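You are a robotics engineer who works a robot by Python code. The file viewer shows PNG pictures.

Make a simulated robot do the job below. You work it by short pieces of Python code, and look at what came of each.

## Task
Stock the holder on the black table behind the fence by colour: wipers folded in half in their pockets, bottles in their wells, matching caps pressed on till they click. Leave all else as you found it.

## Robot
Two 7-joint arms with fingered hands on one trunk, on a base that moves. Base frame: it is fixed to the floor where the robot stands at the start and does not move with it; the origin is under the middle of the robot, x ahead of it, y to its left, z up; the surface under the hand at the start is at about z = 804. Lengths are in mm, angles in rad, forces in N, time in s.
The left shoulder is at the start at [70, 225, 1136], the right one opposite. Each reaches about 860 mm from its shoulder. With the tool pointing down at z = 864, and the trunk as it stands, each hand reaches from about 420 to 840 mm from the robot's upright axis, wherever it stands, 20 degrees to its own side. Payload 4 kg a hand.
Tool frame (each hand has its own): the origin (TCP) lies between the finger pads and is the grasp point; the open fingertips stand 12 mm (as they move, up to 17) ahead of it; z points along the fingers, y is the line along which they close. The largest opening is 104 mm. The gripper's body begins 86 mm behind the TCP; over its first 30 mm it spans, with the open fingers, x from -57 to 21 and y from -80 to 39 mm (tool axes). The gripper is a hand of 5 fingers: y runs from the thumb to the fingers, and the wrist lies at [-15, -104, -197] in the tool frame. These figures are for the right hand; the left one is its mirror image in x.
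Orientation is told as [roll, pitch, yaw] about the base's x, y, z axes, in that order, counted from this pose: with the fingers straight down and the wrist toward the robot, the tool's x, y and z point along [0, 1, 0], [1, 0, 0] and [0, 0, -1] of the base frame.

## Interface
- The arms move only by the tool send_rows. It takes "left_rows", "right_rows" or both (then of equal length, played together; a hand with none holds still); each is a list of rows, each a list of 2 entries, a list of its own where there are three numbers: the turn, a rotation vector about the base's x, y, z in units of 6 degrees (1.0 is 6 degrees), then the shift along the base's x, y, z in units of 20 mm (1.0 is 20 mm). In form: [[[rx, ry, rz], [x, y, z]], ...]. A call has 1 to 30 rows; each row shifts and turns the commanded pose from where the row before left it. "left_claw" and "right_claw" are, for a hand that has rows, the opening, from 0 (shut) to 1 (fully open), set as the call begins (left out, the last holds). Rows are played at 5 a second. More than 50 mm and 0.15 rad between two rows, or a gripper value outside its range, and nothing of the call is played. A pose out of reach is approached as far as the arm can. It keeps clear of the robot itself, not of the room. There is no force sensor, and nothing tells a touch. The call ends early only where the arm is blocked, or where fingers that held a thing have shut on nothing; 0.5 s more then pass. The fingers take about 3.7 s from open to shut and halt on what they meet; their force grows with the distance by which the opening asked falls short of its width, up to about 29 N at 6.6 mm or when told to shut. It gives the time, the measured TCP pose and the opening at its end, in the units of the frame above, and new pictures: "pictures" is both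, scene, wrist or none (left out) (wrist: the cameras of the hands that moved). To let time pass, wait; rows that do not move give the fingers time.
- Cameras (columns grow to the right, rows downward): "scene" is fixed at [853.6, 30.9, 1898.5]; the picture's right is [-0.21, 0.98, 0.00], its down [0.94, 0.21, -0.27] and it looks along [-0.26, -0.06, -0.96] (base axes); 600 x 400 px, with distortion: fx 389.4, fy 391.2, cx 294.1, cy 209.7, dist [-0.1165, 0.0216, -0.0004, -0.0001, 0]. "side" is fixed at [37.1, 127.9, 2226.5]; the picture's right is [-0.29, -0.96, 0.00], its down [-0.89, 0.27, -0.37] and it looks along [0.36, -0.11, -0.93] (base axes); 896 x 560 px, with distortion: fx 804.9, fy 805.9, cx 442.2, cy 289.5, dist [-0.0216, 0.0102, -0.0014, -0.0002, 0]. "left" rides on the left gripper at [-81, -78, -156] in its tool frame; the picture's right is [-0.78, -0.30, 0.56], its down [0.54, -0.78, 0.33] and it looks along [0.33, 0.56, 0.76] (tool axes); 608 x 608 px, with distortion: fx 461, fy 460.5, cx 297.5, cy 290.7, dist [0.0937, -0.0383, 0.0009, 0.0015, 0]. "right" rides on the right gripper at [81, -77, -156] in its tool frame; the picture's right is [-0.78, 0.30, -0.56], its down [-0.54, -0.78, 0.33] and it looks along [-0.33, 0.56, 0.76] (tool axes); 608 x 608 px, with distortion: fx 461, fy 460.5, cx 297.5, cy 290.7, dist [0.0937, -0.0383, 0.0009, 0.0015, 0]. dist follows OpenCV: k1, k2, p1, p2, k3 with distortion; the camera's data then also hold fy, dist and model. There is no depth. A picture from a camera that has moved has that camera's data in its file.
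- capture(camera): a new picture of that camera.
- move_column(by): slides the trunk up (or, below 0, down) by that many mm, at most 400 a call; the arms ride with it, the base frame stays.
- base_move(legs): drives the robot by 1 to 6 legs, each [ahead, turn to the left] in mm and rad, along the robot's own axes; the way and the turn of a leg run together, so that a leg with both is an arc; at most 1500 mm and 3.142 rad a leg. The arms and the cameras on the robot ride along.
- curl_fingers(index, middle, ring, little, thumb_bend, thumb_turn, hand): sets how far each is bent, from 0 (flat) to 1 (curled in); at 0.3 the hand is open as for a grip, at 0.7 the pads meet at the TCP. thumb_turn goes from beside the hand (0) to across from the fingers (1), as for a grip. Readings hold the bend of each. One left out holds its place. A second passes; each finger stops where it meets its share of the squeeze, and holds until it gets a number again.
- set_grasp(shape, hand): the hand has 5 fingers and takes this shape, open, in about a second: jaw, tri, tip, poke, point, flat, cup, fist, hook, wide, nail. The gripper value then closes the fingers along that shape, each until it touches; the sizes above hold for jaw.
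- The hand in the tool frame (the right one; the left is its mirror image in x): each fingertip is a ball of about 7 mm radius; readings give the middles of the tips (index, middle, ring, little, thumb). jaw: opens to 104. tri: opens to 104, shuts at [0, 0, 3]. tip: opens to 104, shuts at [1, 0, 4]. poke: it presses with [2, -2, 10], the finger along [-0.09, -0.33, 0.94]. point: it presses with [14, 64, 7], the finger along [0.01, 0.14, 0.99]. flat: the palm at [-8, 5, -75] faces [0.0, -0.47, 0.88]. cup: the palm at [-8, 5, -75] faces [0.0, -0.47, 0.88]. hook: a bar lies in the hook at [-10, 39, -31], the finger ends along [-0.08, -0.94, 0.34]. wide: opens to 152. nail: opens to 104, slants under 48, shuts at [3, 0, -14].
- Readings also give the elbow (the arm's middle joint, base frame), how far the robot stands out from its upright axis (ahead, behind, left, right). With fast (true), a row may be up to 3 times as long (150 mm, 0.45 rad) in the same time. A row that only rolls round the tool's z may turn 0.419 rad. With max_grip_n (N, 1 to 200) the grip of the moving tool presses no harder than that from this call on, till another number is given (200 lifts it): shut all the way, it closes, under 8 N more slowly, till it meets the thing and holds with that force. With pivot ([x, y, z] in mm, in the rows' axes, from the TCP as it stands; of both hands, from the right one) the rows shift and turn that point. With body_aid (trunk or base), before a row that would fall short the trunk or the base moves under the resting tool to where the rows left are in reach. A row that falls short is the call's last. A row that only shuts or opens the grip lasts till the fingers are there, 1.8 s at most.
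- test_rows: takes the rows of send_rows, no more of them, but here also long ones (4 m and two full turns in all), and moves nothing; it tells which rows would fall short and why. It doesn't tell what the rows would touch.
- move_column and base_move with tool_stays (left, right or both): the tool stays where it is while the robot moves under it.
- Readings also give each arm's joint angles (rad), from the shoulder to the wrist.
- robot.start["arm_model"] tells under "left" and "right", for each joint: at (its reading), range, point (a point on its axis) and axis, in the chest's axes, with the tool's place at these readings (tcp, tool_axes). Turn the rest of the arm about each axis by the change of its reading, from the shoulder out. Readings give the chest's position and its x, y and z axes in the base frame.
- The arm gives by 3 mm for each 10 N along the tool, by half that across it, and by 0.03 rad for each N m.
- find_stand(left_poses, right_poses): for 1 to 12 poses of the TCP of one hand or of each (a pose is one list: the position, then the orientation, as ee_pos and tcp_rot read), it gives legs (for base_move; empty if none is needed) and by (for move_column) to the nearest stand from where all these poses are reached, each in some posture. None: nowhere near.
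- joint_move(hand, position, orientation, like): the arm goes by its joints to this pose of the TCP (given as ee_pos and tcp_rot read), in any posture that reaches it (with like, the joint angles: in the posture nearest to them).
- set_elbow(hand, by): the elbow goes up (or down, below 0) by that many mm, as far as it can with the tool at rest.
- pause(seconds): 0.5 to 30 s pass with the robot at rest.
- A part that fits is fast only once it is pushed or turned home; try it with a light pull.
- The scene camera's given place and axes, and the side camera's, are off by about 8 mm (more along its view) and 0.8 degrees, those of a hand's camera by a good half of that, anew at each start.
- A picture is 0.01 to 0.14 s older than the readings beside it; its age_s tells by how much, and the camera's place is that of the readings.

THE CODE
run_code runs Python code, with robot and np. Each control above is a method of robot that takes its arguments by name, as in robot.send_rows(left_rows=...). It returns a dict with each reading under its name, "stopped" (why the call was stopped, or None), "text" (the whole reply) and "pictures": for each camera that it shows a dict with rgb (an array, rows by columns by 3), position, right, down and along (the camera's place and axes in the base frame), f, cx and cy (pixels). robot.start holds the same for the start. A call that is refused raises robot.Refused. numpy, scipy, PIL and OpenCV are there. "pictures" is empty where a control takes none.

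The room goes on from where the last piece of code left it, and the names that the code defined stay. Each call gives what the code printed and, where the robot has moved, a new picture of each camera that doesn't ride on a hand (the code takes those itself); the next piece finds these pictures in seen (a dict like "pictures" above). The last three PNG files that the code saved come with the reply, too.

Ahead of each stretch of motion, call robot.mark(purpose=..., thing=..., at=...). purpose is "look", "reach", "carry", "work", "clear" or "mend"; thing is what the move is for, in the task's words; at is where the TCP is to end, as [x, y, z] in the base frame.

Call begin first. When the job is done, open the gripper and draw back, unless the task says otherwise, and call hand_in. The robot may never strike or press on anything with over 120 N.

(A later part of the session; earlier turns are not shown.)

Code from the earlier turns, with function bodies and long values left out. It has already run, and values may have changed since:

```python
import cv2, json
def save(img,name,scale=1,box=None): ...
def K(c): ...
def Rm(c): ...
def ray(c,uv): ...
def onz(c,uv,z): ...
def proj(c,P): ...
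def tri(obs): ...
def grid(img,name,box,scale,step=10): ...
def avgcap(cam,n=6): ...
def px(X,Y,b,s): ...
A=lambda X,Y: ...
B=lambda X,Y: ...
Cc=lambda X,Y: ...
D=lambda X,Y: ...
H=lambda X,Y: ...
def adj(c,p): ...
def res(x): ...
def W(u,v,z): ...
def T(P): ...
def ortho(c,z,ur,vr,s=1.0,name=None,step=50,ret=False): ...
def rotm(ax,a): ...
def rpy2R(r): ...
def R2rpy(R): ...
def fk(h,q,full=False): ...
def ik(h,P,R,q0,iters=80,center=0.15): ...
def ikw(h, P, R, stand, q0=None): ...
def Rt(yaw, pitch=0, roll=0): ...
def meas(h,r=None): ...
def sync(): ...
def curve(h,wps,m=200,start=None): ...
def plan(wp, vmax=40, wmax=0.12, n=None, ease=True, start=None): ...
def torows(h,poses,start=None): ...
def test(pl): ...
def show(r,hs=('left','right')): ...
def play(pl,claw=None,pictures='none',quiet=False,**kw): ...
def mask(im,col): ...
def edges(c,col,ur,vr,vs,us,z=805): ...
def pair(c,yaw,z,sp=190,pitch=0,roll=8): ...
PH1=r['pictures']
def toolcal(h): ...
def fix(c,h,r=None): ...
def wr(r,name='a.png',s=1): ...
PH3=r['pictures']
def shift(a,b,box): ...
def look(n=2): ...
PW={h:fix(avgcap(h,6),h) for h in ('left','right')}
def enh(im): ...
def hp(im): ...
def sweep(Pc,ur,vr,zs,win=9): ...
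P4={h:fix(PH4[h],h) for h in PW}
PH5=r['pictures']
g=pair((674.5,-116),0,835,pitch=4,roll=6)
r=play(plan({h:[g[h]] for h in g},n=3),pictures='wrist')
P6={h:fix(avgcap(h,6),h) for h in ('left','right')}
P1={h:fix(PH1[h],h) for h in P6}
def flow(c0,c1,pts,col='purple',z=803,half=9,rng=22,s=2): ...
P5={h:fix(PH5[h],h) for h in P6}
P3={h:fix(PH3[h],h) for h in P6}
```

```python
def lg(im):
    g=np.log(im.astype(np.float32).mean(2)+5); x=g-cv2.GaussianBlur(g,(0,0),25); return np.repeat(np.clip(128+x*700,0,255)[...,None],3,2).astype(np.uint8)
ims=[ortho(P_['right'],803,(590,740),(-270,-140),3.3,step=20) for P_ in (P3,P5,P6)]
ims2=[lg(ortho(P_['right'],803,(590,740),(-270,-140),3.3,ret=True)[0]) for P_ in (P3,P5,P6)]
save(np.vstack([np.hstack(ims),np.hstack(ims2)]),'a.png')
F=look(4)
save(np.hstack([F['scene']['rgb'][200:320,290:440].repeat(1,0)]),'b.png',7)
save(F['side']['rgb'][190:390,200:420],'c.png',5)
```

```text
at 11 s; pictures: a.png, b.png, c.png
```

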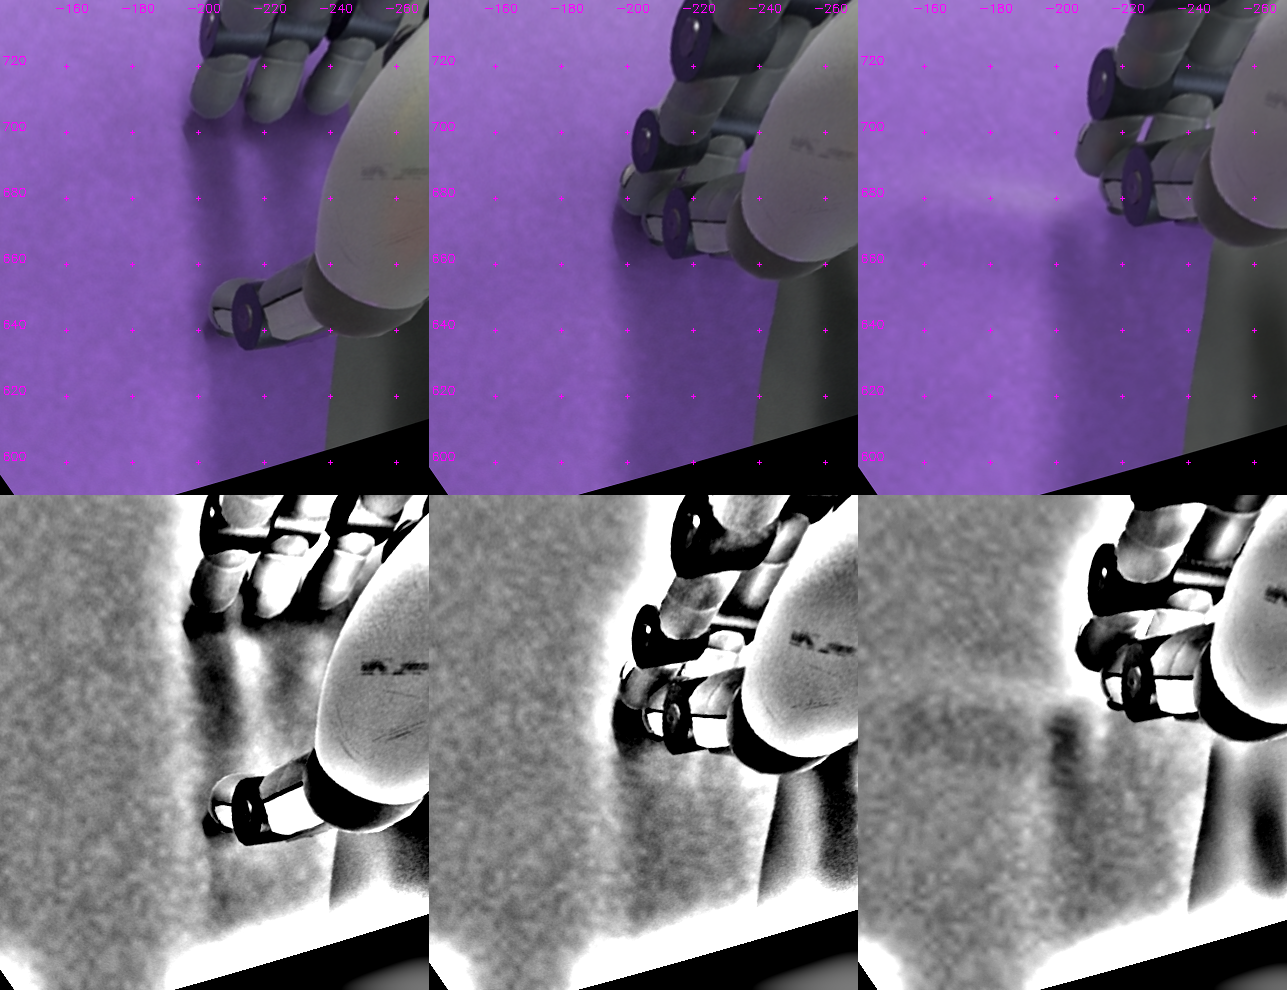

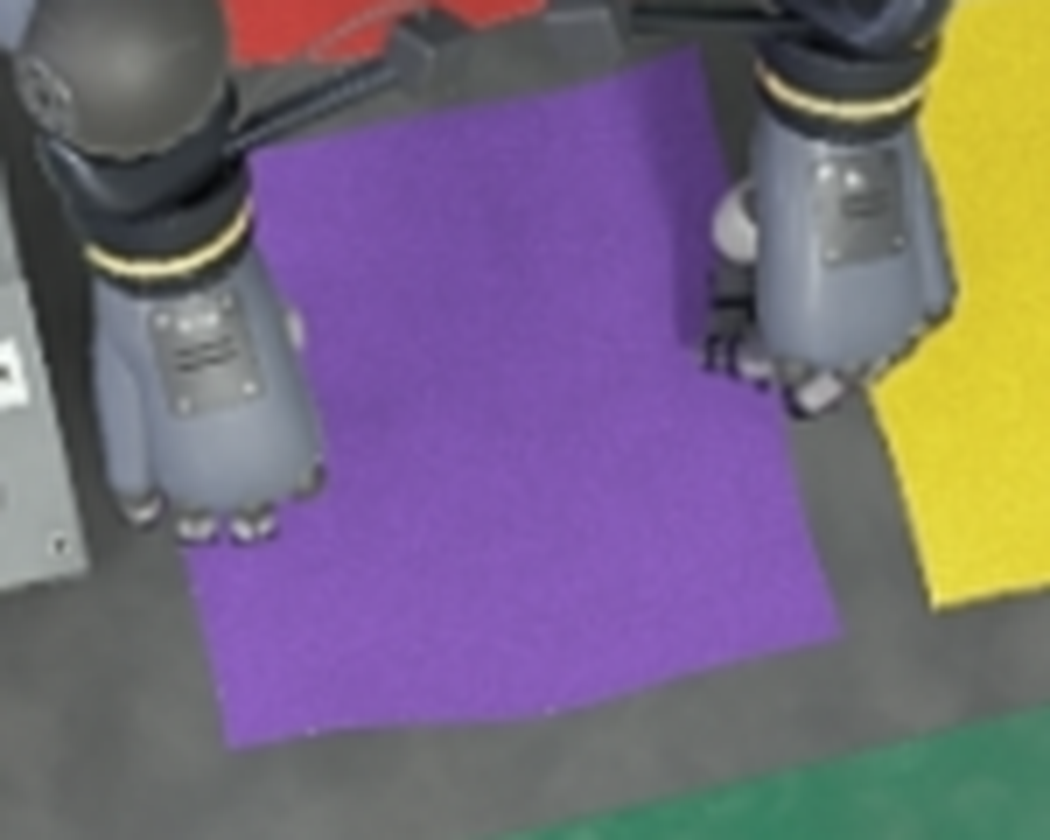

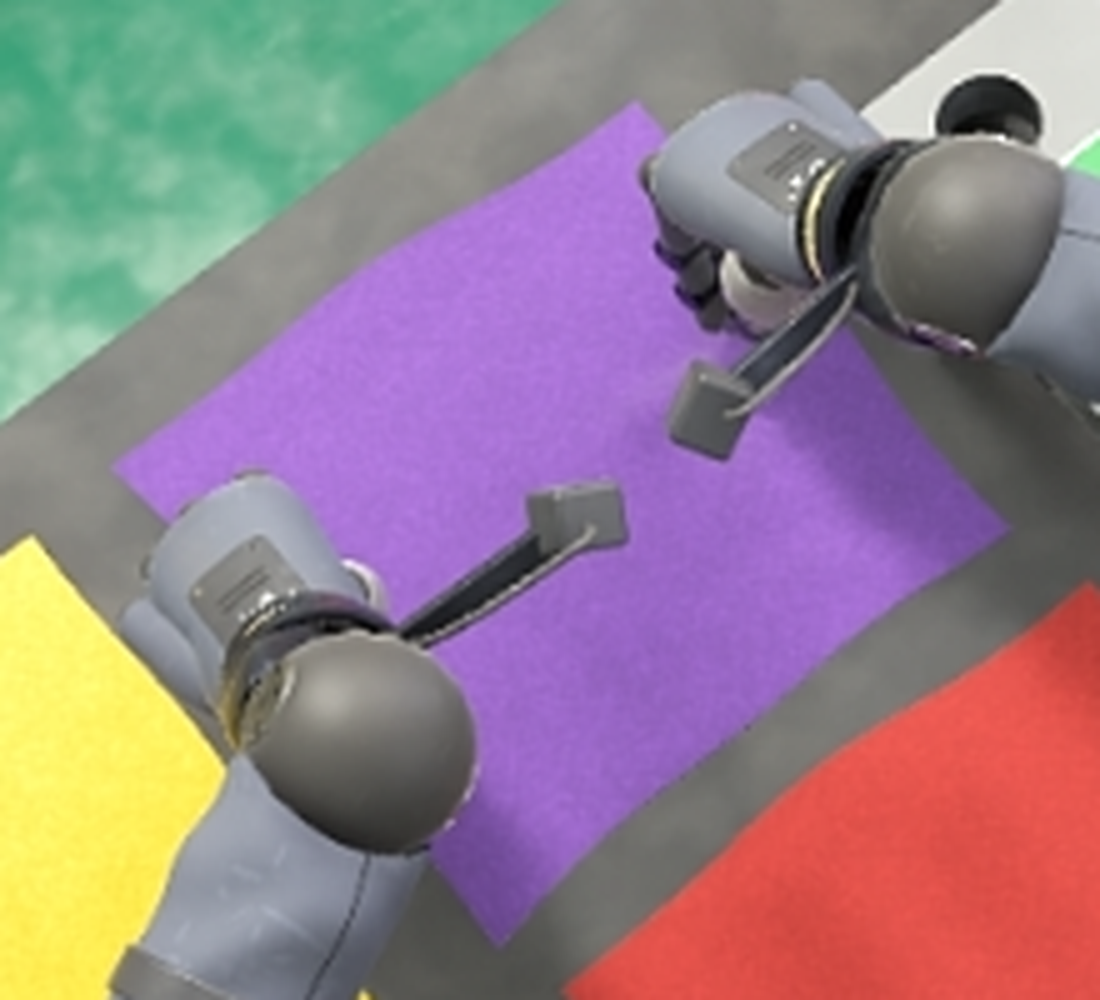

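```python
def pair2(cl,cr,z,pitch=0,roll=3,yaw=0):
    return {'left':(W(cl[0],cl[1],z),Rt(yaw,pitch,-roll)),'right':(W(cr[0],cr[1],z),Rt(yaw,pitch,roll))}
cl,cr=(671,-18),(669,-217)
g0=pair2(cl,cr,822,1); g=pair2(cl,cr,809,1)
robot.mark(purpose='mend',thing='purple wiper',at=g['right'][0].round().tolist())
pl=plan({h:[g0[h]] for h in g},n=12)
pl2=plan({h:[g[h]] for h in g},n=3,start=g0)
r=play({h:pl[h]+pl2[h] for h in g},{'left':0.8,'right':0.8},pictures='wrist',max_grip_n=200)
for h in g: print(r[h+'_bend'],r[h+'_fingertips'])
P7={h:fix(r['pictures'][h],h) for h in g}
wr(r)
```

```text
t 14.2 stopped None base [0.7, -0.3, 0.001] chest z 1136.2
  left T [671.6 -18.3 813.3] off [ 0.6 -0.3  4.3] rot off [-0.  -0.1 -0.2] w 84.6 q [0.824, 0.721, -0.906, 1.67, 0.459, -1.398, 1.169] elbow [423. 281. 970.]
  right T [ 668.4 -216.6  812.4] off [-0.6  0.4  3.4] rot off [-0.1 -0.2  0. ] w 84.3 q [1.283, -0.021, -1.445, 0.799, 1.007, -0.843, 0.52] elbow [ 270. -341. 1045.]
[0.38, 0.38, 0.38, 0.38, 0.37, 0.98] [[-5.7, 49.4, 4.1], [11.0, 49.5, 4.0], [28.6, 49.0, -0.1], [43.3, 49.4, -15.4], [0.1, -49.2, 3.7]]
[0.38, 0.38, 0.41, 0.42, 0.38, 0.98] [[5.9, 48.4, 5.0], [-12.1, 48.5, 3.8], [-27.5, 44.9, 0.1], [-42.5, 44.7, -14.2], [0.0, -48.2, 3.1]]
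at 15 s; pictures: scene, side, a.png
```

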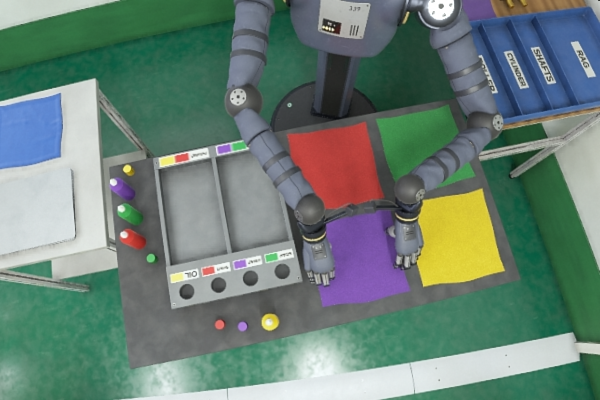

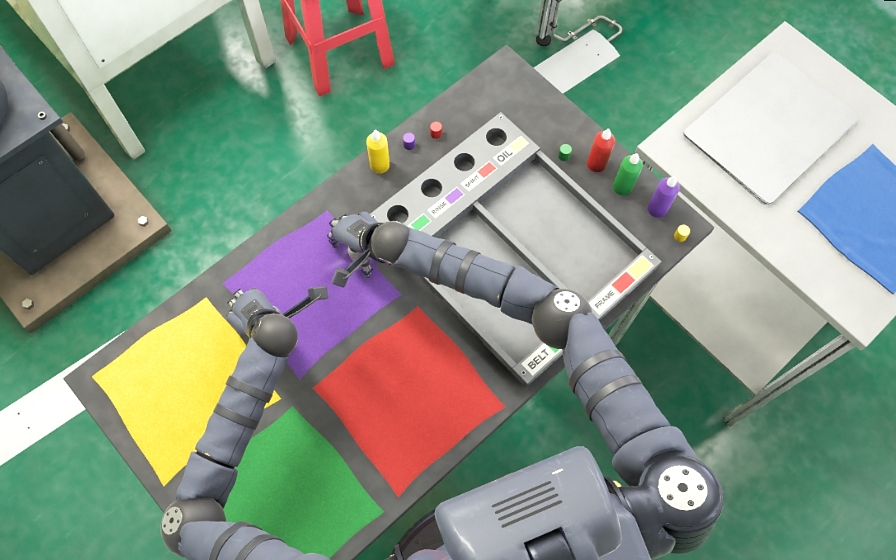

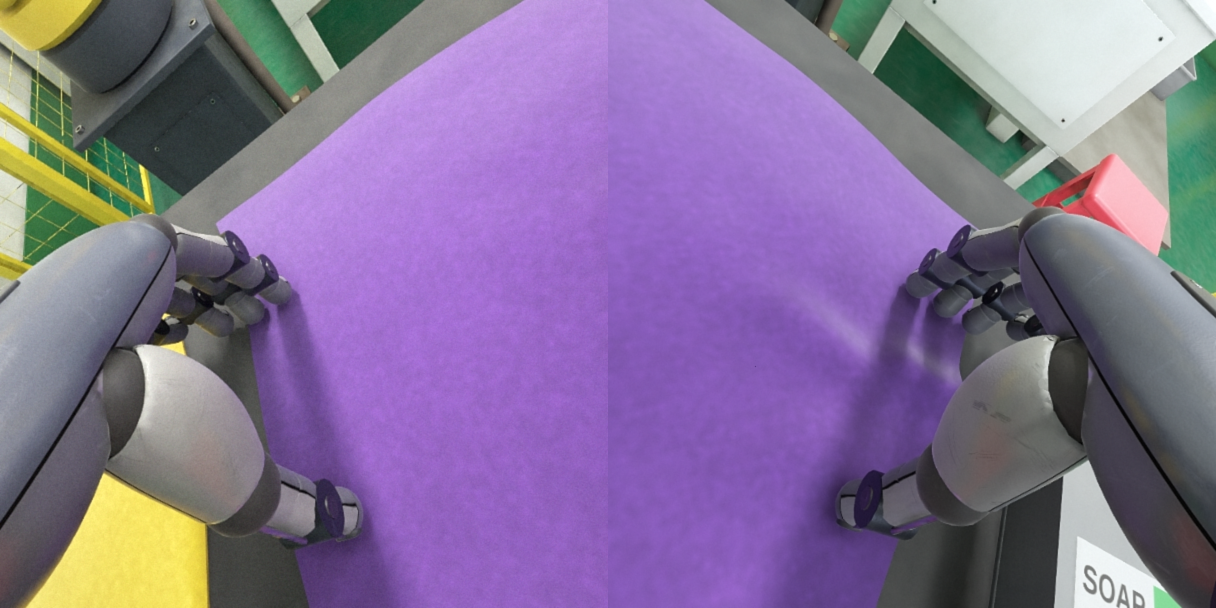

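```python
SEQ=[]
for pz,pt,n in ((808.5,1.4,3),(808.2,2.2,3),(808,3.5,4),(808,4,3)):
    g=pair2(cl,cr,pz,pt)
    r=play(plan({h:[g[h]] for h in g},n=n,ease=False),{'left':0,'right':0},pictures='wrist')
    for h in g: print(r[h+'_bend'],r[h+'_fingertips'])
    SEQ.append({h:fix(r['pictures'][h],h) for h in g})
    if r['stopped']: sync(); break
    if max(r['left_width'],r['right_width'])<2: break
def strip(S,name,s=1.0):
    save(np.vstack([np.hstack([p['left']['rgb'][180:560,160:560] for p in S]),np.hstack([p['right']['rgb'][180:560,40:440] for p in S])]),name,s)
strip(SEQ,'a.png')
```

```text
t 15.6 stopped None base [0.8, -0.3, 0.001] chest z 1136.0
  left T [672.  -18.6 813.3] off [ 1.  -0.6  4.8] rot off [-0.2 -0.  -0.1] w 73.4 q [0.824, 0.721, -0.906, 1.672, 0.454, -1.398, 1.173] elbow [423. 281. 970.]
  right T [ 668.3 -216.1  810.2] off [-0.7  0.9  1.7] rot off [-0.2 -0.1  0.2] w 21.4 q [1.279, -0.017, -1.449, 0.808, 0.998, -0.834, 0.525] elbow [ 268. -342. 1044.]
[0.47, 0.41, 0.49, 0.5, 0.4, 0.99] [[-5.9, 37.5, 4.1], [11.2, 45.2, 4.2], [28.2, 35.0, 0.0], [42.7, 36.6, -12.2], [0.1, -48.3, 3.3]]
[0.66, 0.68, 0.62, 0.63, 0.82, 1.0] [[5.6, 14.0, 2.0], [-10.6, 12.6, 1.3], [-27.9, 18.1, -0.2], [-42.9, 20.2, -12.3], [1.9, 3.6, -5.9]]
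t 17.0 stopped None base [0.7, -0.3, 0.001] chest z 1136.0
  left T [672.  -18.9 813.4] off [ 1.  -0.9  5.2] rot off [-0.5  0.3 -0.1] w 52.6 q [0.819, 0.723, -0.904, 1.679, 0.445, -1.395, 1.18] elbow [422. 282. 969.]
  right T [ 669.  -217.1  810.3] off [ 0.  -0.1  2.1] rot off [ 0.  -0.2  0. ] w 4.0 q [1.274, -0.003, -1.45, 0.831, 0.976, -0.82, 0.553] elbow [ 267. -346. 1042.]
[0.64, 0.51, 0.66, 0.67, 0.42, 0.99] [[-6.5, 12.9, 4.5], [10.8, 30.6, 3.4], [27.3, 11.8, -0.6], [42.1, 13.5, -12.2], [0.7, -48.9, 2.9]]
[0.71, 0.71, 0.7, 0.71, 0.75, 1.0] [[8.7, 3.4, 1.7], [-11.0, 4.0, 1.0], [-27.3, 5.2, 0.9], [-43.5, 7.3, -11.2], [-0.3, 8.1, -4.9]]
t 19.0 stopped stopped in row 2 (right hand): the held thing left the tool; the commanded pose is now the measured one base [0.8, -0.3, 0.001] chest z 1135.9
  left T [669.7 -20.8 814.1] off [-1.3 -2.8  6.1] rot off [-0.5  0.8 -0.5] w 0.0 q [0.815, 0.724, -0.909, 1.695, 0.429, -1.396, 1.185] elbow [421. 283. 968.]
  right T [ 669.5 -216.2  812.6] off [0.5 0.8 4.6] rot off [-0.2  0.3  0.2] w 0.0 q [1.276, 0.003, -1.452, 0.846, 0.963, -0.817, 0.564] elbow [ 266. -348. 1042.]
clock: 19.0
left_ee_pos: [618.0, 258.8, 814.1]
left_tcp_rot: [-0.054, -0.045, 0.419]
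left_width: 0.0
left_shape: jaw
left_bend: [0.74, 0.74, 0.72, 0.72, 0.58, 1.0]
left_fingertips: [[-4.6, -7.5, 0.1], [10.6, -3.4, -0.3], [28.3, -0.5, 0.1], [42.9, 0.2, -11.7], [0.2, -20.4, 1.8]]
left_joint angles: [0.815, 0.724, -0.909, 1.695, 0.429, -1.396, 1.185]
left_elbow: [266.0, 432.0, 968.0]
right_ee_pos: [698.9, 80.9, 812.6]
right_tcp_rot: [0.051, -0.054, 0.431]
right_width: 0.0
right_shape: jaw
right_bend: [0.71, 0.71, 0.72, 0.72, 0.7, 1.0]
right_fingertips: [[5.8, 3.2, 4.2], [-13.2, 1.5, 3.1], [-27.9, -0.1, -0.3], [-42.9, 2.3, -12.0], [-1.4, 10.0, -1.3]]
right_joint angles: [1.276, 0.003, -1.452, 0.846, 0.963, -0.817, 0.564]
right_elbow: [386.0, -206.0, 1042.0]
left joints allow a turn about the tool's z of: [2.793, -2.269]
right joints allow a turn about the tool's z of: [0.873, -0.524]
trunk travel left (down, up): [-631.0, 309.0]
robot x, y, heading: [0.8, -0.3, 0.001]
stands out: [750.0, 270.0, 510.0, 310.0]
chest position: [-0.6, -0.1, 1135.9]
chest axes: [[1.0, -0.0003, 0.0007], [0.0003, 1.0, 0.0002], [-0.0007, -0.0002, 1.0]]
stopped in row 2 (right hand): the held thing left the tool; the commanded pose is now the measured one
[0.74, 0.74, 0.72, 0.72, 0.58, 1.0] [[-4.6, -7.5, 0.1], [10.6, -3.4, -0.3], [28.3, -0.5, 0.1], [42.9, 0.2, -11.7], [0.2, -20.4, 1.8]]
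[0.71, 0.71, 0.72, 0.72, 0.7, 1.0] [[5.8, 3.2, 4.2], [-13.2, 1.5, 3.1], [-27.9, -0.1, -0.3], [-42.9, 2.3, -12.0], [-1.4, 10.0, -1.3]]
at 20 s; pictures: scene, side, a.png
```

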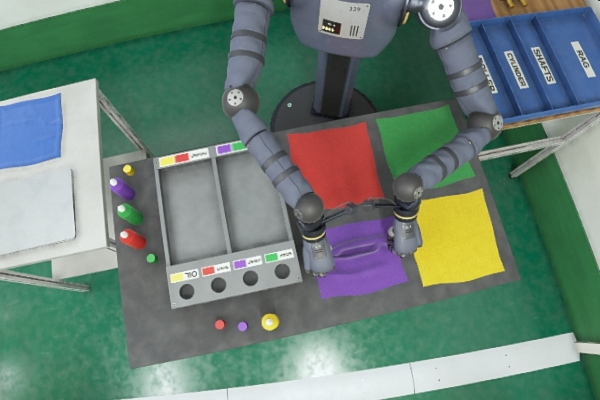

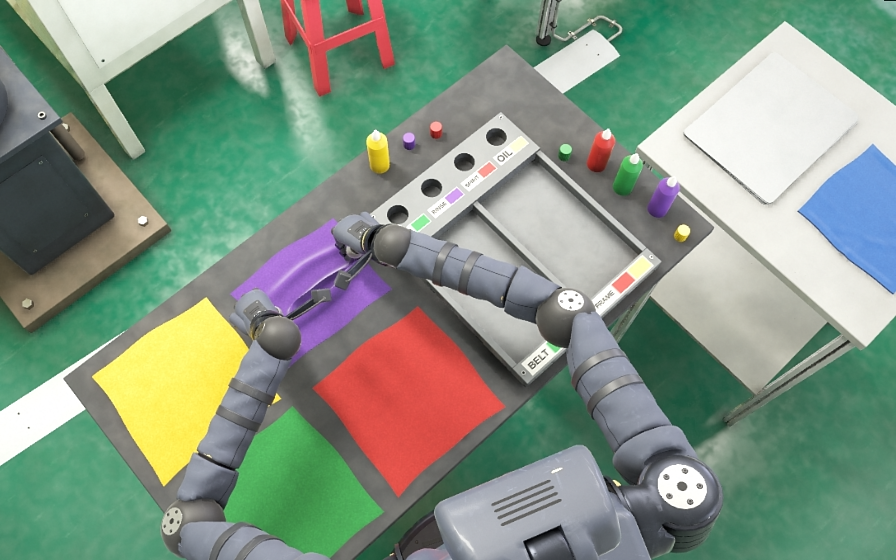

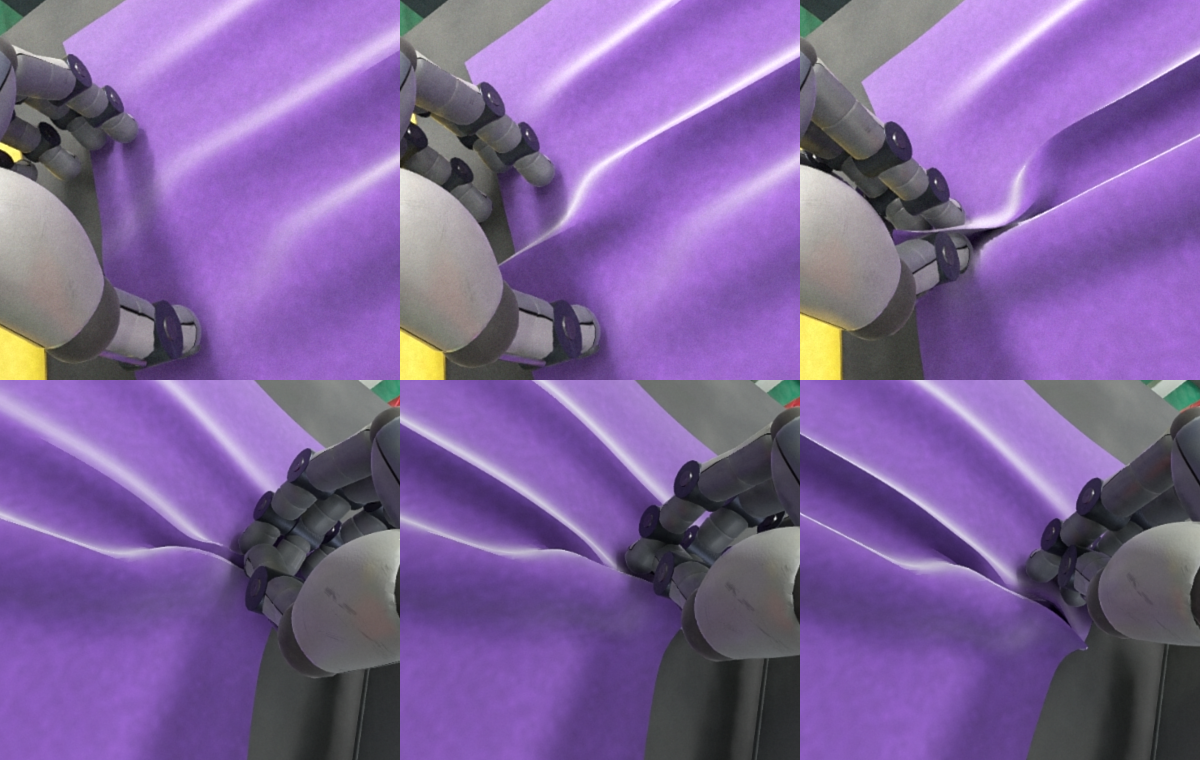

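```python
P8={h:fix(avgcap(h,4),h) for h in ('left','right')}
save(np.hstack([P8['left']['rgb'][200:540,160:500],P8['right']['rgb'][200:540,110:450]]),'a.png',2)
F=look(3)
save(np.hstack([ortho(F['scene'],805,(520,830),(-290,60),1.8),ortho(F['side'],805,(520,830),(-290,60),1.8)]),'b.png')
save(np.hstack([ortho(P8[h],808,(560,830),(-290,60),1.9) for h in P8]),'c.png')
r=robot.test_rows(left_rows=[[[0,0,0],[0,0,0]]],right_rows=[[[0,0,0],[0,0,0]]])
for h in P8: print(h,T(r[h+' fingertips at the last pose, as now bent (base frame)']).round())
```

```text
left [[662. -25. 812.]
 [665.  -9. 811.]
 [671.   9. 811.]
 [671.  24. 822.]
 [650. -20. 809.]]
right [[ 673. -210.  808.]
 [ 671. -229.  808.]
 [ 670. -244.  810.]
 [ 672. -260.  821.]
 [ 680. -218.  814.]]
at 32 s; pictures: scene, side, a.png, b.png, c.png
```

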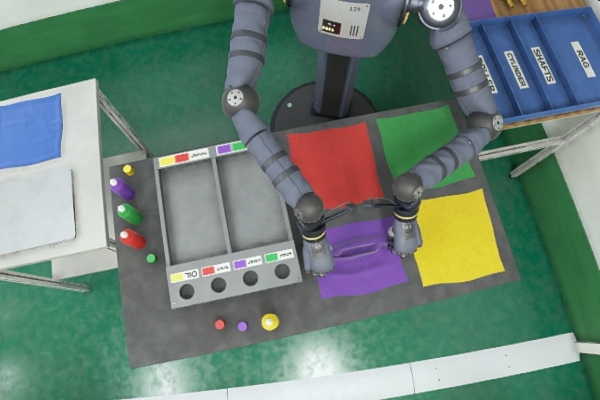

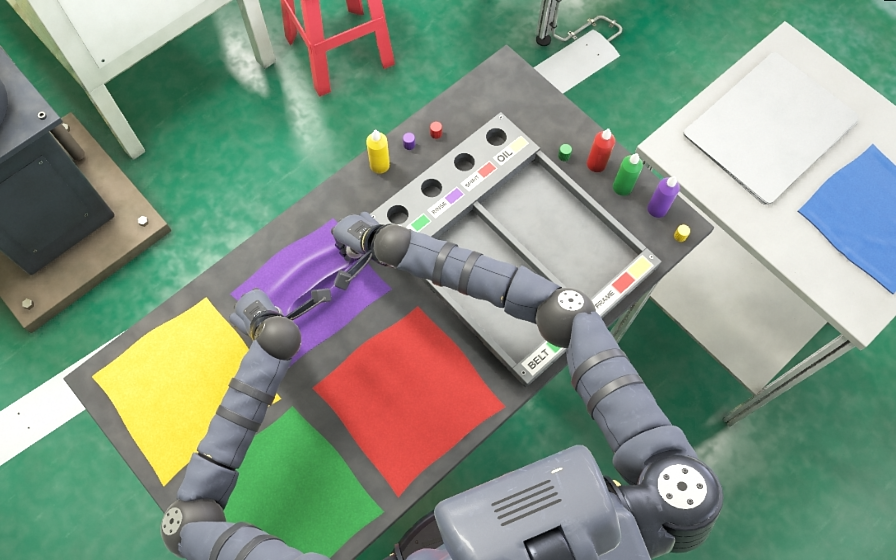

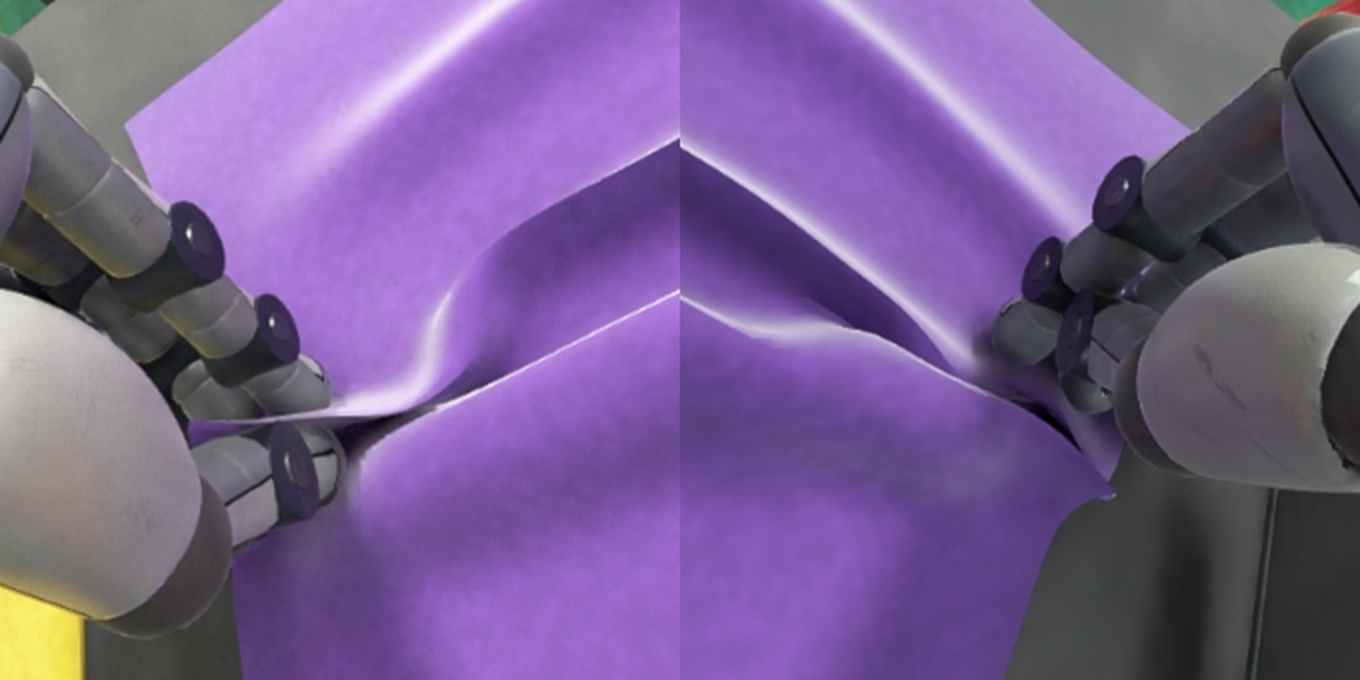

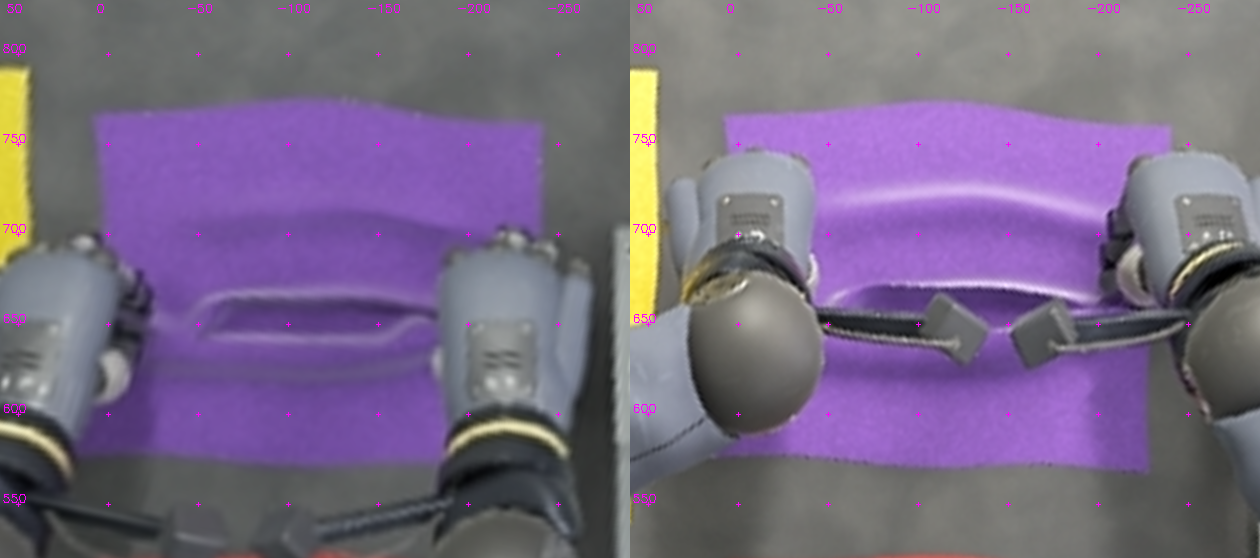

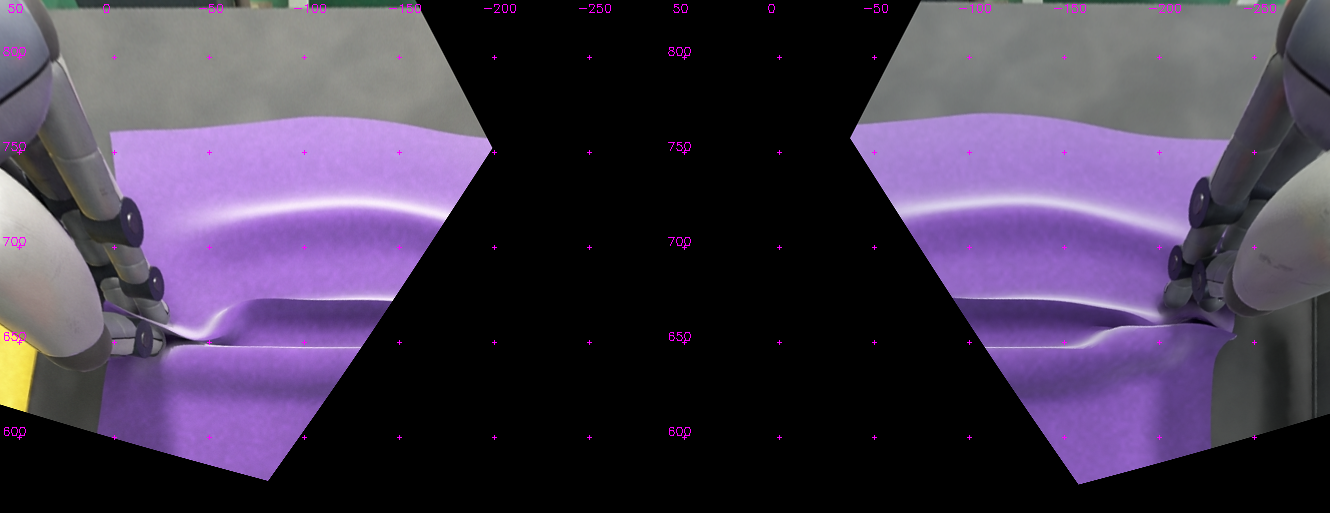

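```python
def hp2(im,a=1.0,b=4):
    g=np.log(im.astype(np.float32).mean(2)+5); return cv2.GaussianBlur(g,(0,0),a)-cv2.GaussianBlur(g,(0,0),b)
def track(c0,c1,u0,v0,ur1,col='purple',z0=803,z1=806,hu=6,hv=10,vrng=14,s=2):
    # find material patch (u0,v0) of c0 in c1, with squeeze along u
    best=(-1,)
    b,uu,vv=ortho(c1,z1,(ur1[0]-15,ur1[1]+15),(v0-hv-vrng,v0+hv+vrng),s,ret=True); B_=hp2(b)*cv2.erode(mask(b,col).astype(np.uint8),np.ones((5,5)))
    a,_,_=ortho(c0,z0,(u0-25,u0+25),(v0-25,v0+25),s,ret=True); A_=hp2(a)
    if mask(a,col)[50-hu*s:50+hu*s,50-hv*s:50+hv*s].min()==0: return None
    for sc in (0.5,0.6,0.7,0.8,0.9,1.0,1.1,1.25):
      for sh in (-0.2,-0.1,0,0.1,0.2):
        for sk in (-0.3,-0.15,0,0.15):
          M=np.array([[1,sk,0],[sh,sc,0.]]); M[:,2]=np.array([50,50])-M[:,:2]@[50,50]
          t=cv2.warpAffine(A_,M,(100,100)); k=max(7,int(hu*s*sc)); t=t[50-k:50+k,50-hv*s:50+hv*s]
          res=cv2.matchTemplate(B_,t,cv2.TM_CCOEFF_NORMED); _,mx,_,(x,y)=cv2.minMaxLoc(res)
          if mx>best[0]: best=(mx,uu[y+k,0],vv[0,x+hv*s],sc)
    return best
for h,v0 in (('left',-48),('left',-85),('right',-150),('right',-182)):
    print(h,v0)
    for u0 in range(785,590,-10):
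        g_=572+(u0-551)*200/250
        b=track(P1[h],P8[h],u0,v0,(g_-14,g_+14))
        if b and b[0]>0.62: print('  mat',u0,'-> u %.1f v %.1f sc %.1f (%.2f)'%(b[1],b[2],b[3],b[0]))
```

```text
left -48
  mat 765 -> u 732.2 v -52.5 sc 0.9 (0.64)
  mat 735 -> u 708.2 v -51.0 sc 1.1 (0.65)
  mat 725 -> u 697.2 v -52.0 sc 1.1 (0.73)
  mat 715 -> u 687.2 v -52.5 sc 1.0 (0.74)
  mat 705 -> u 677.7 v -52.5 sc 0.8 (0.76)
  mat 595 -> u 593.2 v -55.5 sc 1.0 (0.99)
left -85
  mat 785 -> u 751.2 v -88.5 sc 1.1 (0.69)
  mat 775 -> u 741.7 v -88.0 sc 1.0 (0.73)
  mat 735 -> u 712.7 v -87.5 sc 0.9 (0.63)
  mat 725 -> u 701.2 v -87.5 sc 1.1 (0.80)
  mat 715 -> u 691.2 v -88.0 sc 0.9 (0.76)
  mat 615 -> u 602.7 v -84.5 sc 0.5 (0.85)
  mat 605 -> u 604.7 v -86.0 sc 0.9 (0.98)
right -150
  mat 785 -> u 749.7 v -152.0 sc 0.9 (0.86)
  mat 775 -> u 740.2 v -152.0 sc 1.0 (0.86)
  mat 735 -> u 710.2 v -152.5 sc 1.2 (0.82)
  mat 725 -> u 699.2 v -152.5 sc 1.0 (0.81)
  mat 715 -> u 689.2 v -152.5 sc 1.0 (0.88)
  mat 705 -> u 686.7 v -140.0 sc 0.7 (0.64)
  mat 625 -> u 639.2 v -145.5 sc 0.9 (0.71)
  mat 615 -> u 628.7 v -145.0 sc 0.9 (0.73)
  mat 605 -> u 601.2 v -156.0 sc 1.2 (0.97)
right -182
  mat 785 -> u 747.7 v -183.5 sc 1.0 (0.82)
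  mat 775 -> u 738.2 v -183.0 sc 1.0 (0.88)
  mat 765 -> u 728.7 v -182.5 sc 1.0 (0.80)
  mat 735 -> u 708.2 v -185.0 sc 1.1 (0.74)
  mat 725 -> u 697.7 v -184.0 sc 1.0 (0.81)
  mat 715 -> u 687.7 v -184.0 sc 0.9 (0.86)
  mat 705 -> u 678.2 v -184.0 sc 0.9 (0.72)
  mat 625 -> u 640.2 v -179.0 sc 0.9 (0.68)
  mat 615 -> u 631.2 v -176.5 sc 0.9 (0.68)
  mat 605 -> u 622.7 v -174.5 sc 0.9 (0.75)
  mat 595 -> u 587.2 v -168.0 sc 1.0 (0.98)
at 32 s; pictures: none, as the robot has not moved
```

```python
for nm,Pc in [('start',P7)]+[(str(i),s) for i,s in enumerate(SEQ)]:
    print(nm)
    for h,v0,us in (('left',-44,(770,725,715,705,640,630,620,610)),('right',-186,(770,725,715,705,640,630,620,610))):
        o=[]
        for u0 in us:
            b=track(P1[h],Pc[h],u0,v0,(u0-42,u0+3) if u0>680 else (u0-8,u0+32),vrng=9)
            o.append('%d:%+.0f(%.1f)'%(u0,b[1]-u0,b[0]) if b else '%d: -'%u0)
        print('  ',h,' '.join(o))
save(np.vstack([np.hstack([ortho(Pc[h],805,(590,810),vr,2.2,step=20) for Pc in [P7]+SEQ]) for h,vr in (('left',(-100,40)),('right',(-270,-130)))]),'a.png')
```

```text
start
   left 770:-10(0.6) 725:-8(0.7) 715:-7(0.6) 705:-6(0.7) 640:-2(0.8) 630:-2(0.8) 620:-2(0.8) 610:-1(0.8)
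   right 770:-16(0.9) 725:-14(0.9) 715:-14(0.9) 705:-13(0.8) 640:-5(0.9) 630:-4(0.9) 620:-4(0.9) 610:-4(0.9)
0
   left 770:-14(0.6) 725:-10(0.6) 715:-10(0.7) 705:-8(0.7) 640:-2(0.7) 630:-0(0.7) 620:+0(0.7) 610:+2(0.7)
   right 770:-30(0.8) 725:-22(0.8) 715:-20(0.9) 705:-20(0.5) 640:+1(0.5) 630:+23(0.7) 620:+38(0.5) 610:+24(0.7)
1
   left 770:-25(0.5) 725:-18(0.7) 715:-18(0.7) 705:-17(0.7) 640:-2(0.7) 630:+0(0.7) 620:+2(0.7) 610:+2(0.7)
   right 770:-36(0.8) 725:-24(0.7) 715:-24(0.9) 705:-24(0.5) 640:-17(0.5) 630:+22(0.7) 620:+22(0.6) 610:+23(0.7)
2
   left 770:-33(0.6) 725:-28(0.7) 715:-28(0.6) 705:-28(0.7) 640:-12(0.4) 630:-17(0.5) 620:+18(0.5) 610:+19(0.6)
   right 770:-37(0.9) 725:-28(0.8) 715:-28(0.9) 705:-28(0.6) 640:-8(0.6) 630:+16(0.6) 620:+16(0.6) 610:+18(0.6)
at 32 s; pictures: a.png
```

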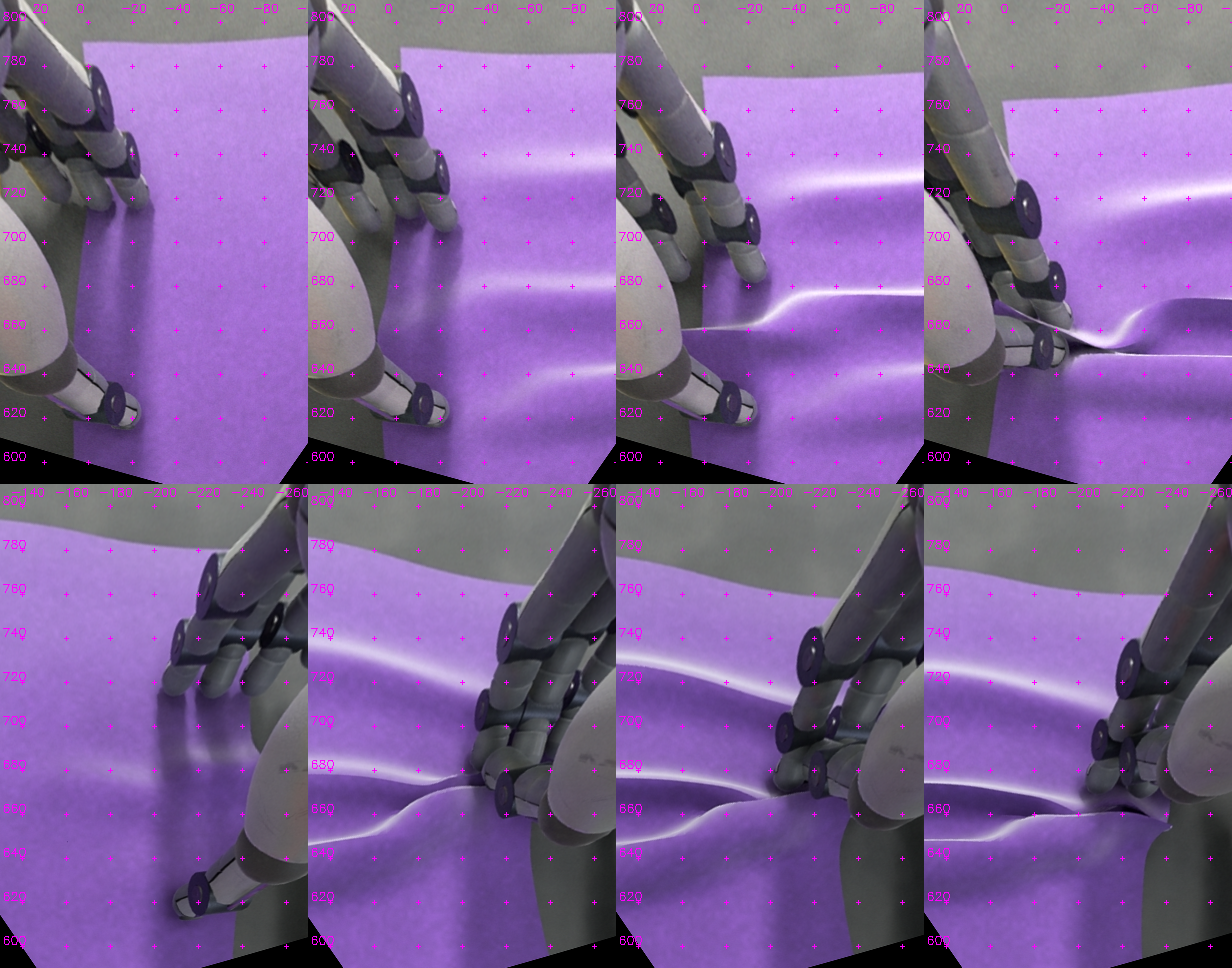

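```python
sync()
def pose(u,v,z,pitch,roll,h,yaw=0): return (W(u,v,z),Rt(yaw,pitch,-roll if h=='left' else roll))
tl,tr=(669,-21),(666,-208)
robot.mark(purpose='mend',thing='purple wiper',at=W(*tr,811).round().tolist())
pl={'left':[pose(669.5,-21,z,4,ro,'left') for z,ro in ((818,3.5),(821,4),(822,4.5),(822,5),(822,5),(820,5),(816,5),(812.5,5),(811,5))],
    'right':[pose(u,v,z,4,ro,'right') for u,v,z,ro in ((669.5,-216,821,3.5),(669,-214,828,4.5),(668,-211,829,5.5),(667,-209,828,6),(666,-208,825,6),(666,-208,821,6),(666,-208,816,6),(666,-208,812.5,6),(666,-208,811,6))]}
r=play(pl,{'left':0.24,'right':0.24},pictures='wrist',max_grip_n=7)
for h in pl: print(r[h+'_bend'],r[h+'_fingertips'])
P9={h:fix(r['pictures'][h],h) for h in pl}
save(np.hstack([P9['left']['rgb'][200:540,160:500],P9['right']['rgb'][200:540,110:450]]),'a.png',2)
save(np.hstack([ortho(P9[h],805,(560,830),(-290,60),1.9) for h in P8]),'c.png')
```

```text
t 34.9 stopped None base [0.7, -0.3, 0.001] chest z 1136.2
  left T [669.8 -20.6 814.9] off [0.3 0.4 3.9] rot off [ 0.1 -0.2  0.1] w 24.2 q [0.789, 0.735, -0.897, 1.712, 0.401, -1.365, 1.216] elbow [417. 288. 965.]
  right T [ 665.9 -207.3  813.6] off [-0.1  0.7  2.6] rot off [0.  0.1 0. ] w 25.4 q [1.253, 0.023, -1.422, 0.883, 0.967, -0.796, 0.579] elbow [ 262. -353. 1036.]
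[0.6, 0.6, 0.61, 0.6, 0.61, 1.0] [[-5.6, 20.2, 4.3], [10.4, 19.3, 4.6], [27.9, 19.6, 0.5], [42.9, 22.5, -13.1], [-0.2, -20.2, 3.3]]
[0.61, 0.61, 0.6, 0.61, 0.61, 1.0] [[6.2, 19.2, 4.7], [-10.9, 18.6, 4.0], [-27.9, 19.9, 0.0], [-42.9, 22.9, -11.6], [-0.2, -18.8, 3.9]]
at 35 s; pictures: scene, side, a.png, c.png
```

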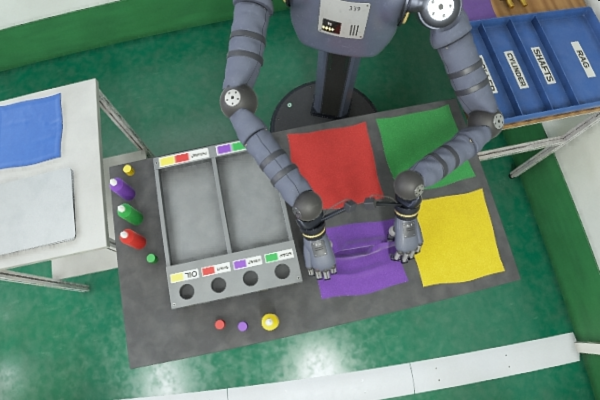

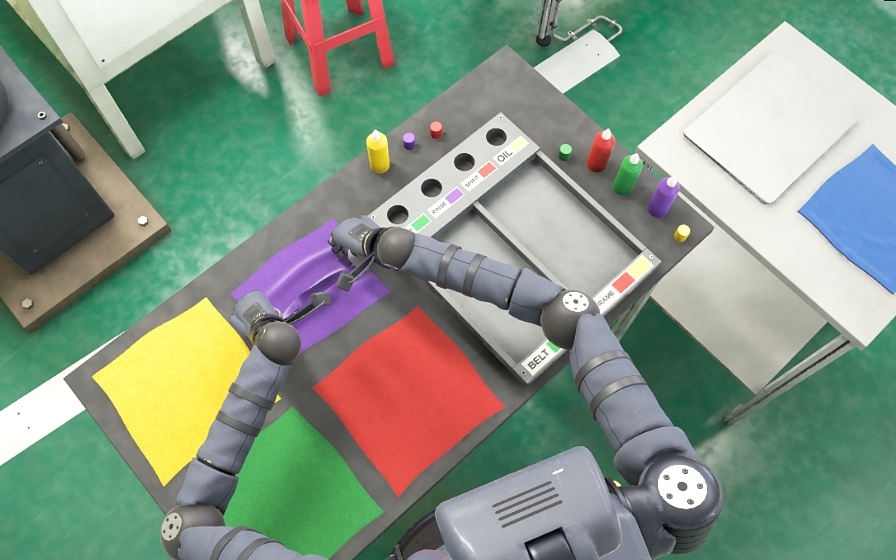

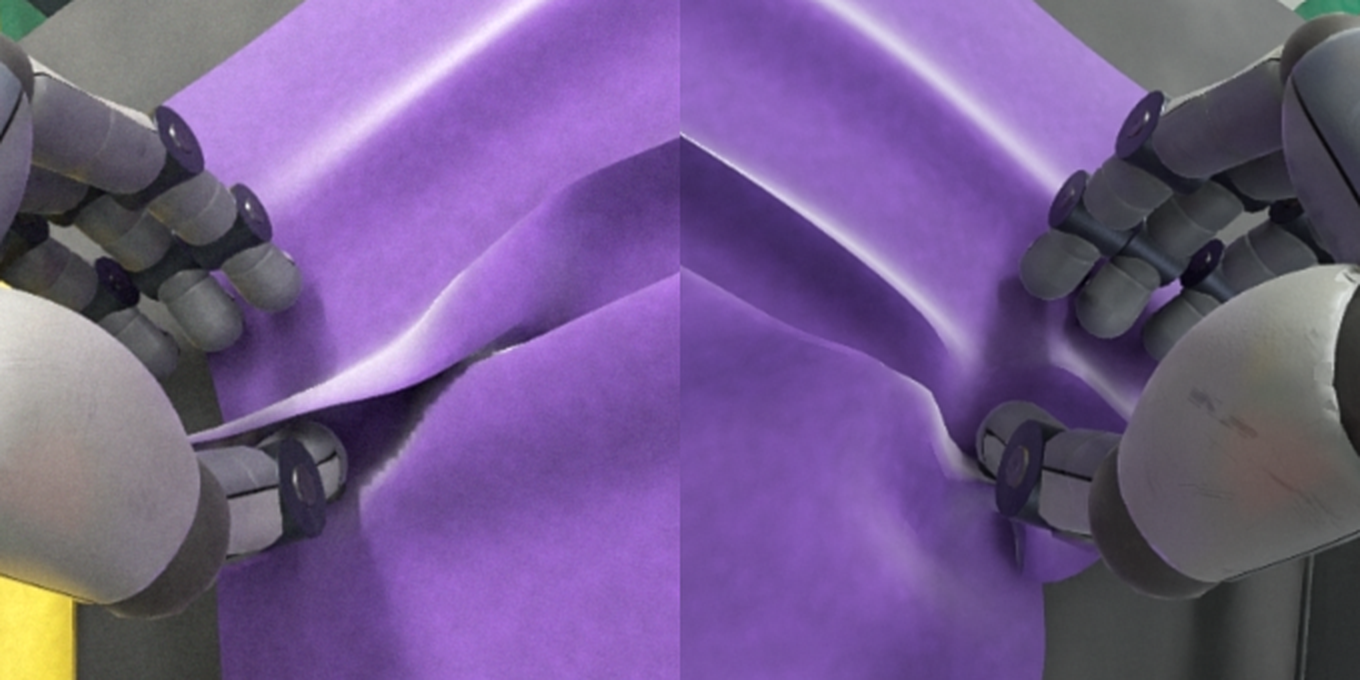

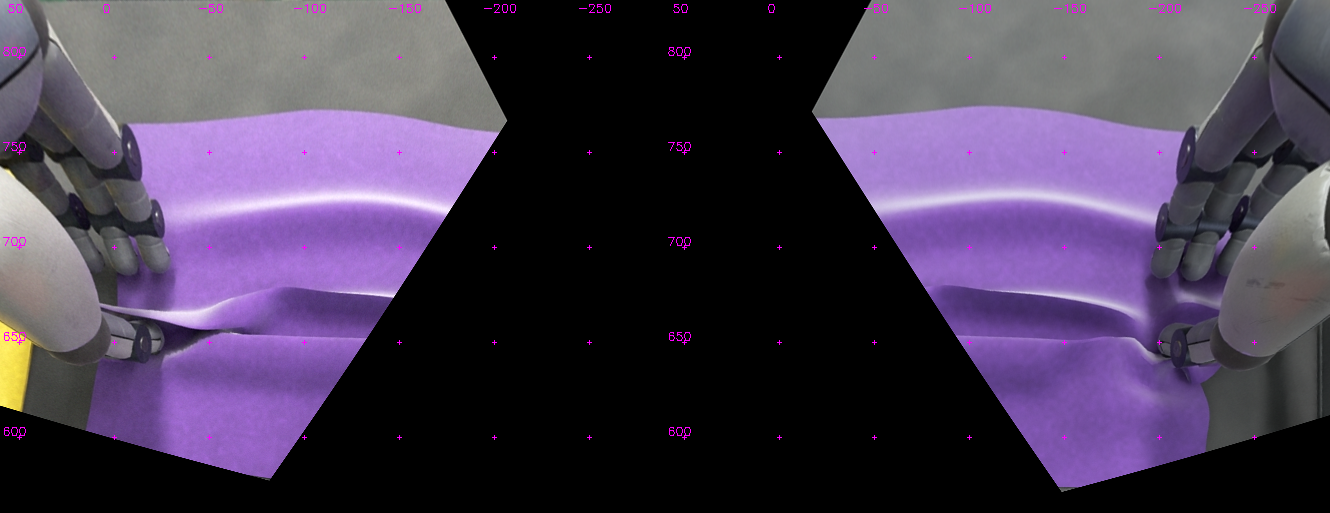

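```python
F=look(2)
save(np.hstack([ortho(F['scene'],805,(520,830),(-290,60),1.8),ortho(F['side'],805,(520,830),(-290,60),1.8)]),'b.png')
for c in F:
    print(c); edges(F[c],'purple',(530,820),(-260,30),[-5,-22,-60,-117,-170,-205,-218],[590,750])
for h,v0,us in (('left',-44,(725,715,705,695,650,640,630,620,610,600)),('right',-186,(725,715,705,695,660,650,640,630,620,610,600))):
    o=[]
    for u0 in us:
        b=track(P1[h],P9[h],u0,v0,(u0-36,u0-15) if u0>680 else (u0+2,u0+40),vrng=16)
        o.append('%d:%.0f,%.0f(%.2f)'%(u0,b[1],b[2],b[0]) if b else '%d: -'%u0)
    print('  ',h,' '.join(o))
```

```text
scene
  v -5 u 584.0 768.0 mid 676.0
  v -22 u 583.5 768.5 mid 676.0
  v -60 u 578.5 771.0 mid 674.75
  v -117 u 572.0 775.5 mid 673.75
  v -170 u 571.0 767.5 mid 669.25
  v -205 u 709.5 763.0 mid 736.25
  v -218 u 711.5 762.0 mid 736.75
  u 590 v -187.0 17.0 mid -85.0
  u 750 v -241.0 6.5 mid -117.25
side
  v -5 u 747.0 766.5 mid 756.75
  v -22 u 583.5 766.5 mid 675.0
  v -60 u 578.0 769.0 mid 673.5
  v -117 u 571.5 773.5 mid 672.5
  v -170 u 570.0 766.0 mid 668.0
  v -205 u 566.0 761.0 mid 663.5
  v -218 u 565.0 760.0 mid 662.5
  u 590 v -222.5 -25.0 mid -123.75
  u 750 v -239.5 6.0 mid -116.75
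   left 725:698,-48(0.65) 715:688,-48(0.70) 705:678,-49(0.67) 695:682,-56(0.54) 650:644,-58(0.54) 640:688,-56(0.46) 630:638,-58(0.51) 620:614,-44(0.53) 610:605,-54(0.52) 600:594,-45(0.93)
   right 725:698,-188(0.52) 715:688,-187(0.53) 705:697,-185(0.49) 695:688,-172(0.47) 660:671,-184(0.57) 650:680,-180(0.50) 640:640,-172(0.54) 630:636,-170(0.54) 620:623,-186(0.49) 610:628,-177(0.65) 600:593,-200(0.83)
at 35 s; pictures: b.png
```

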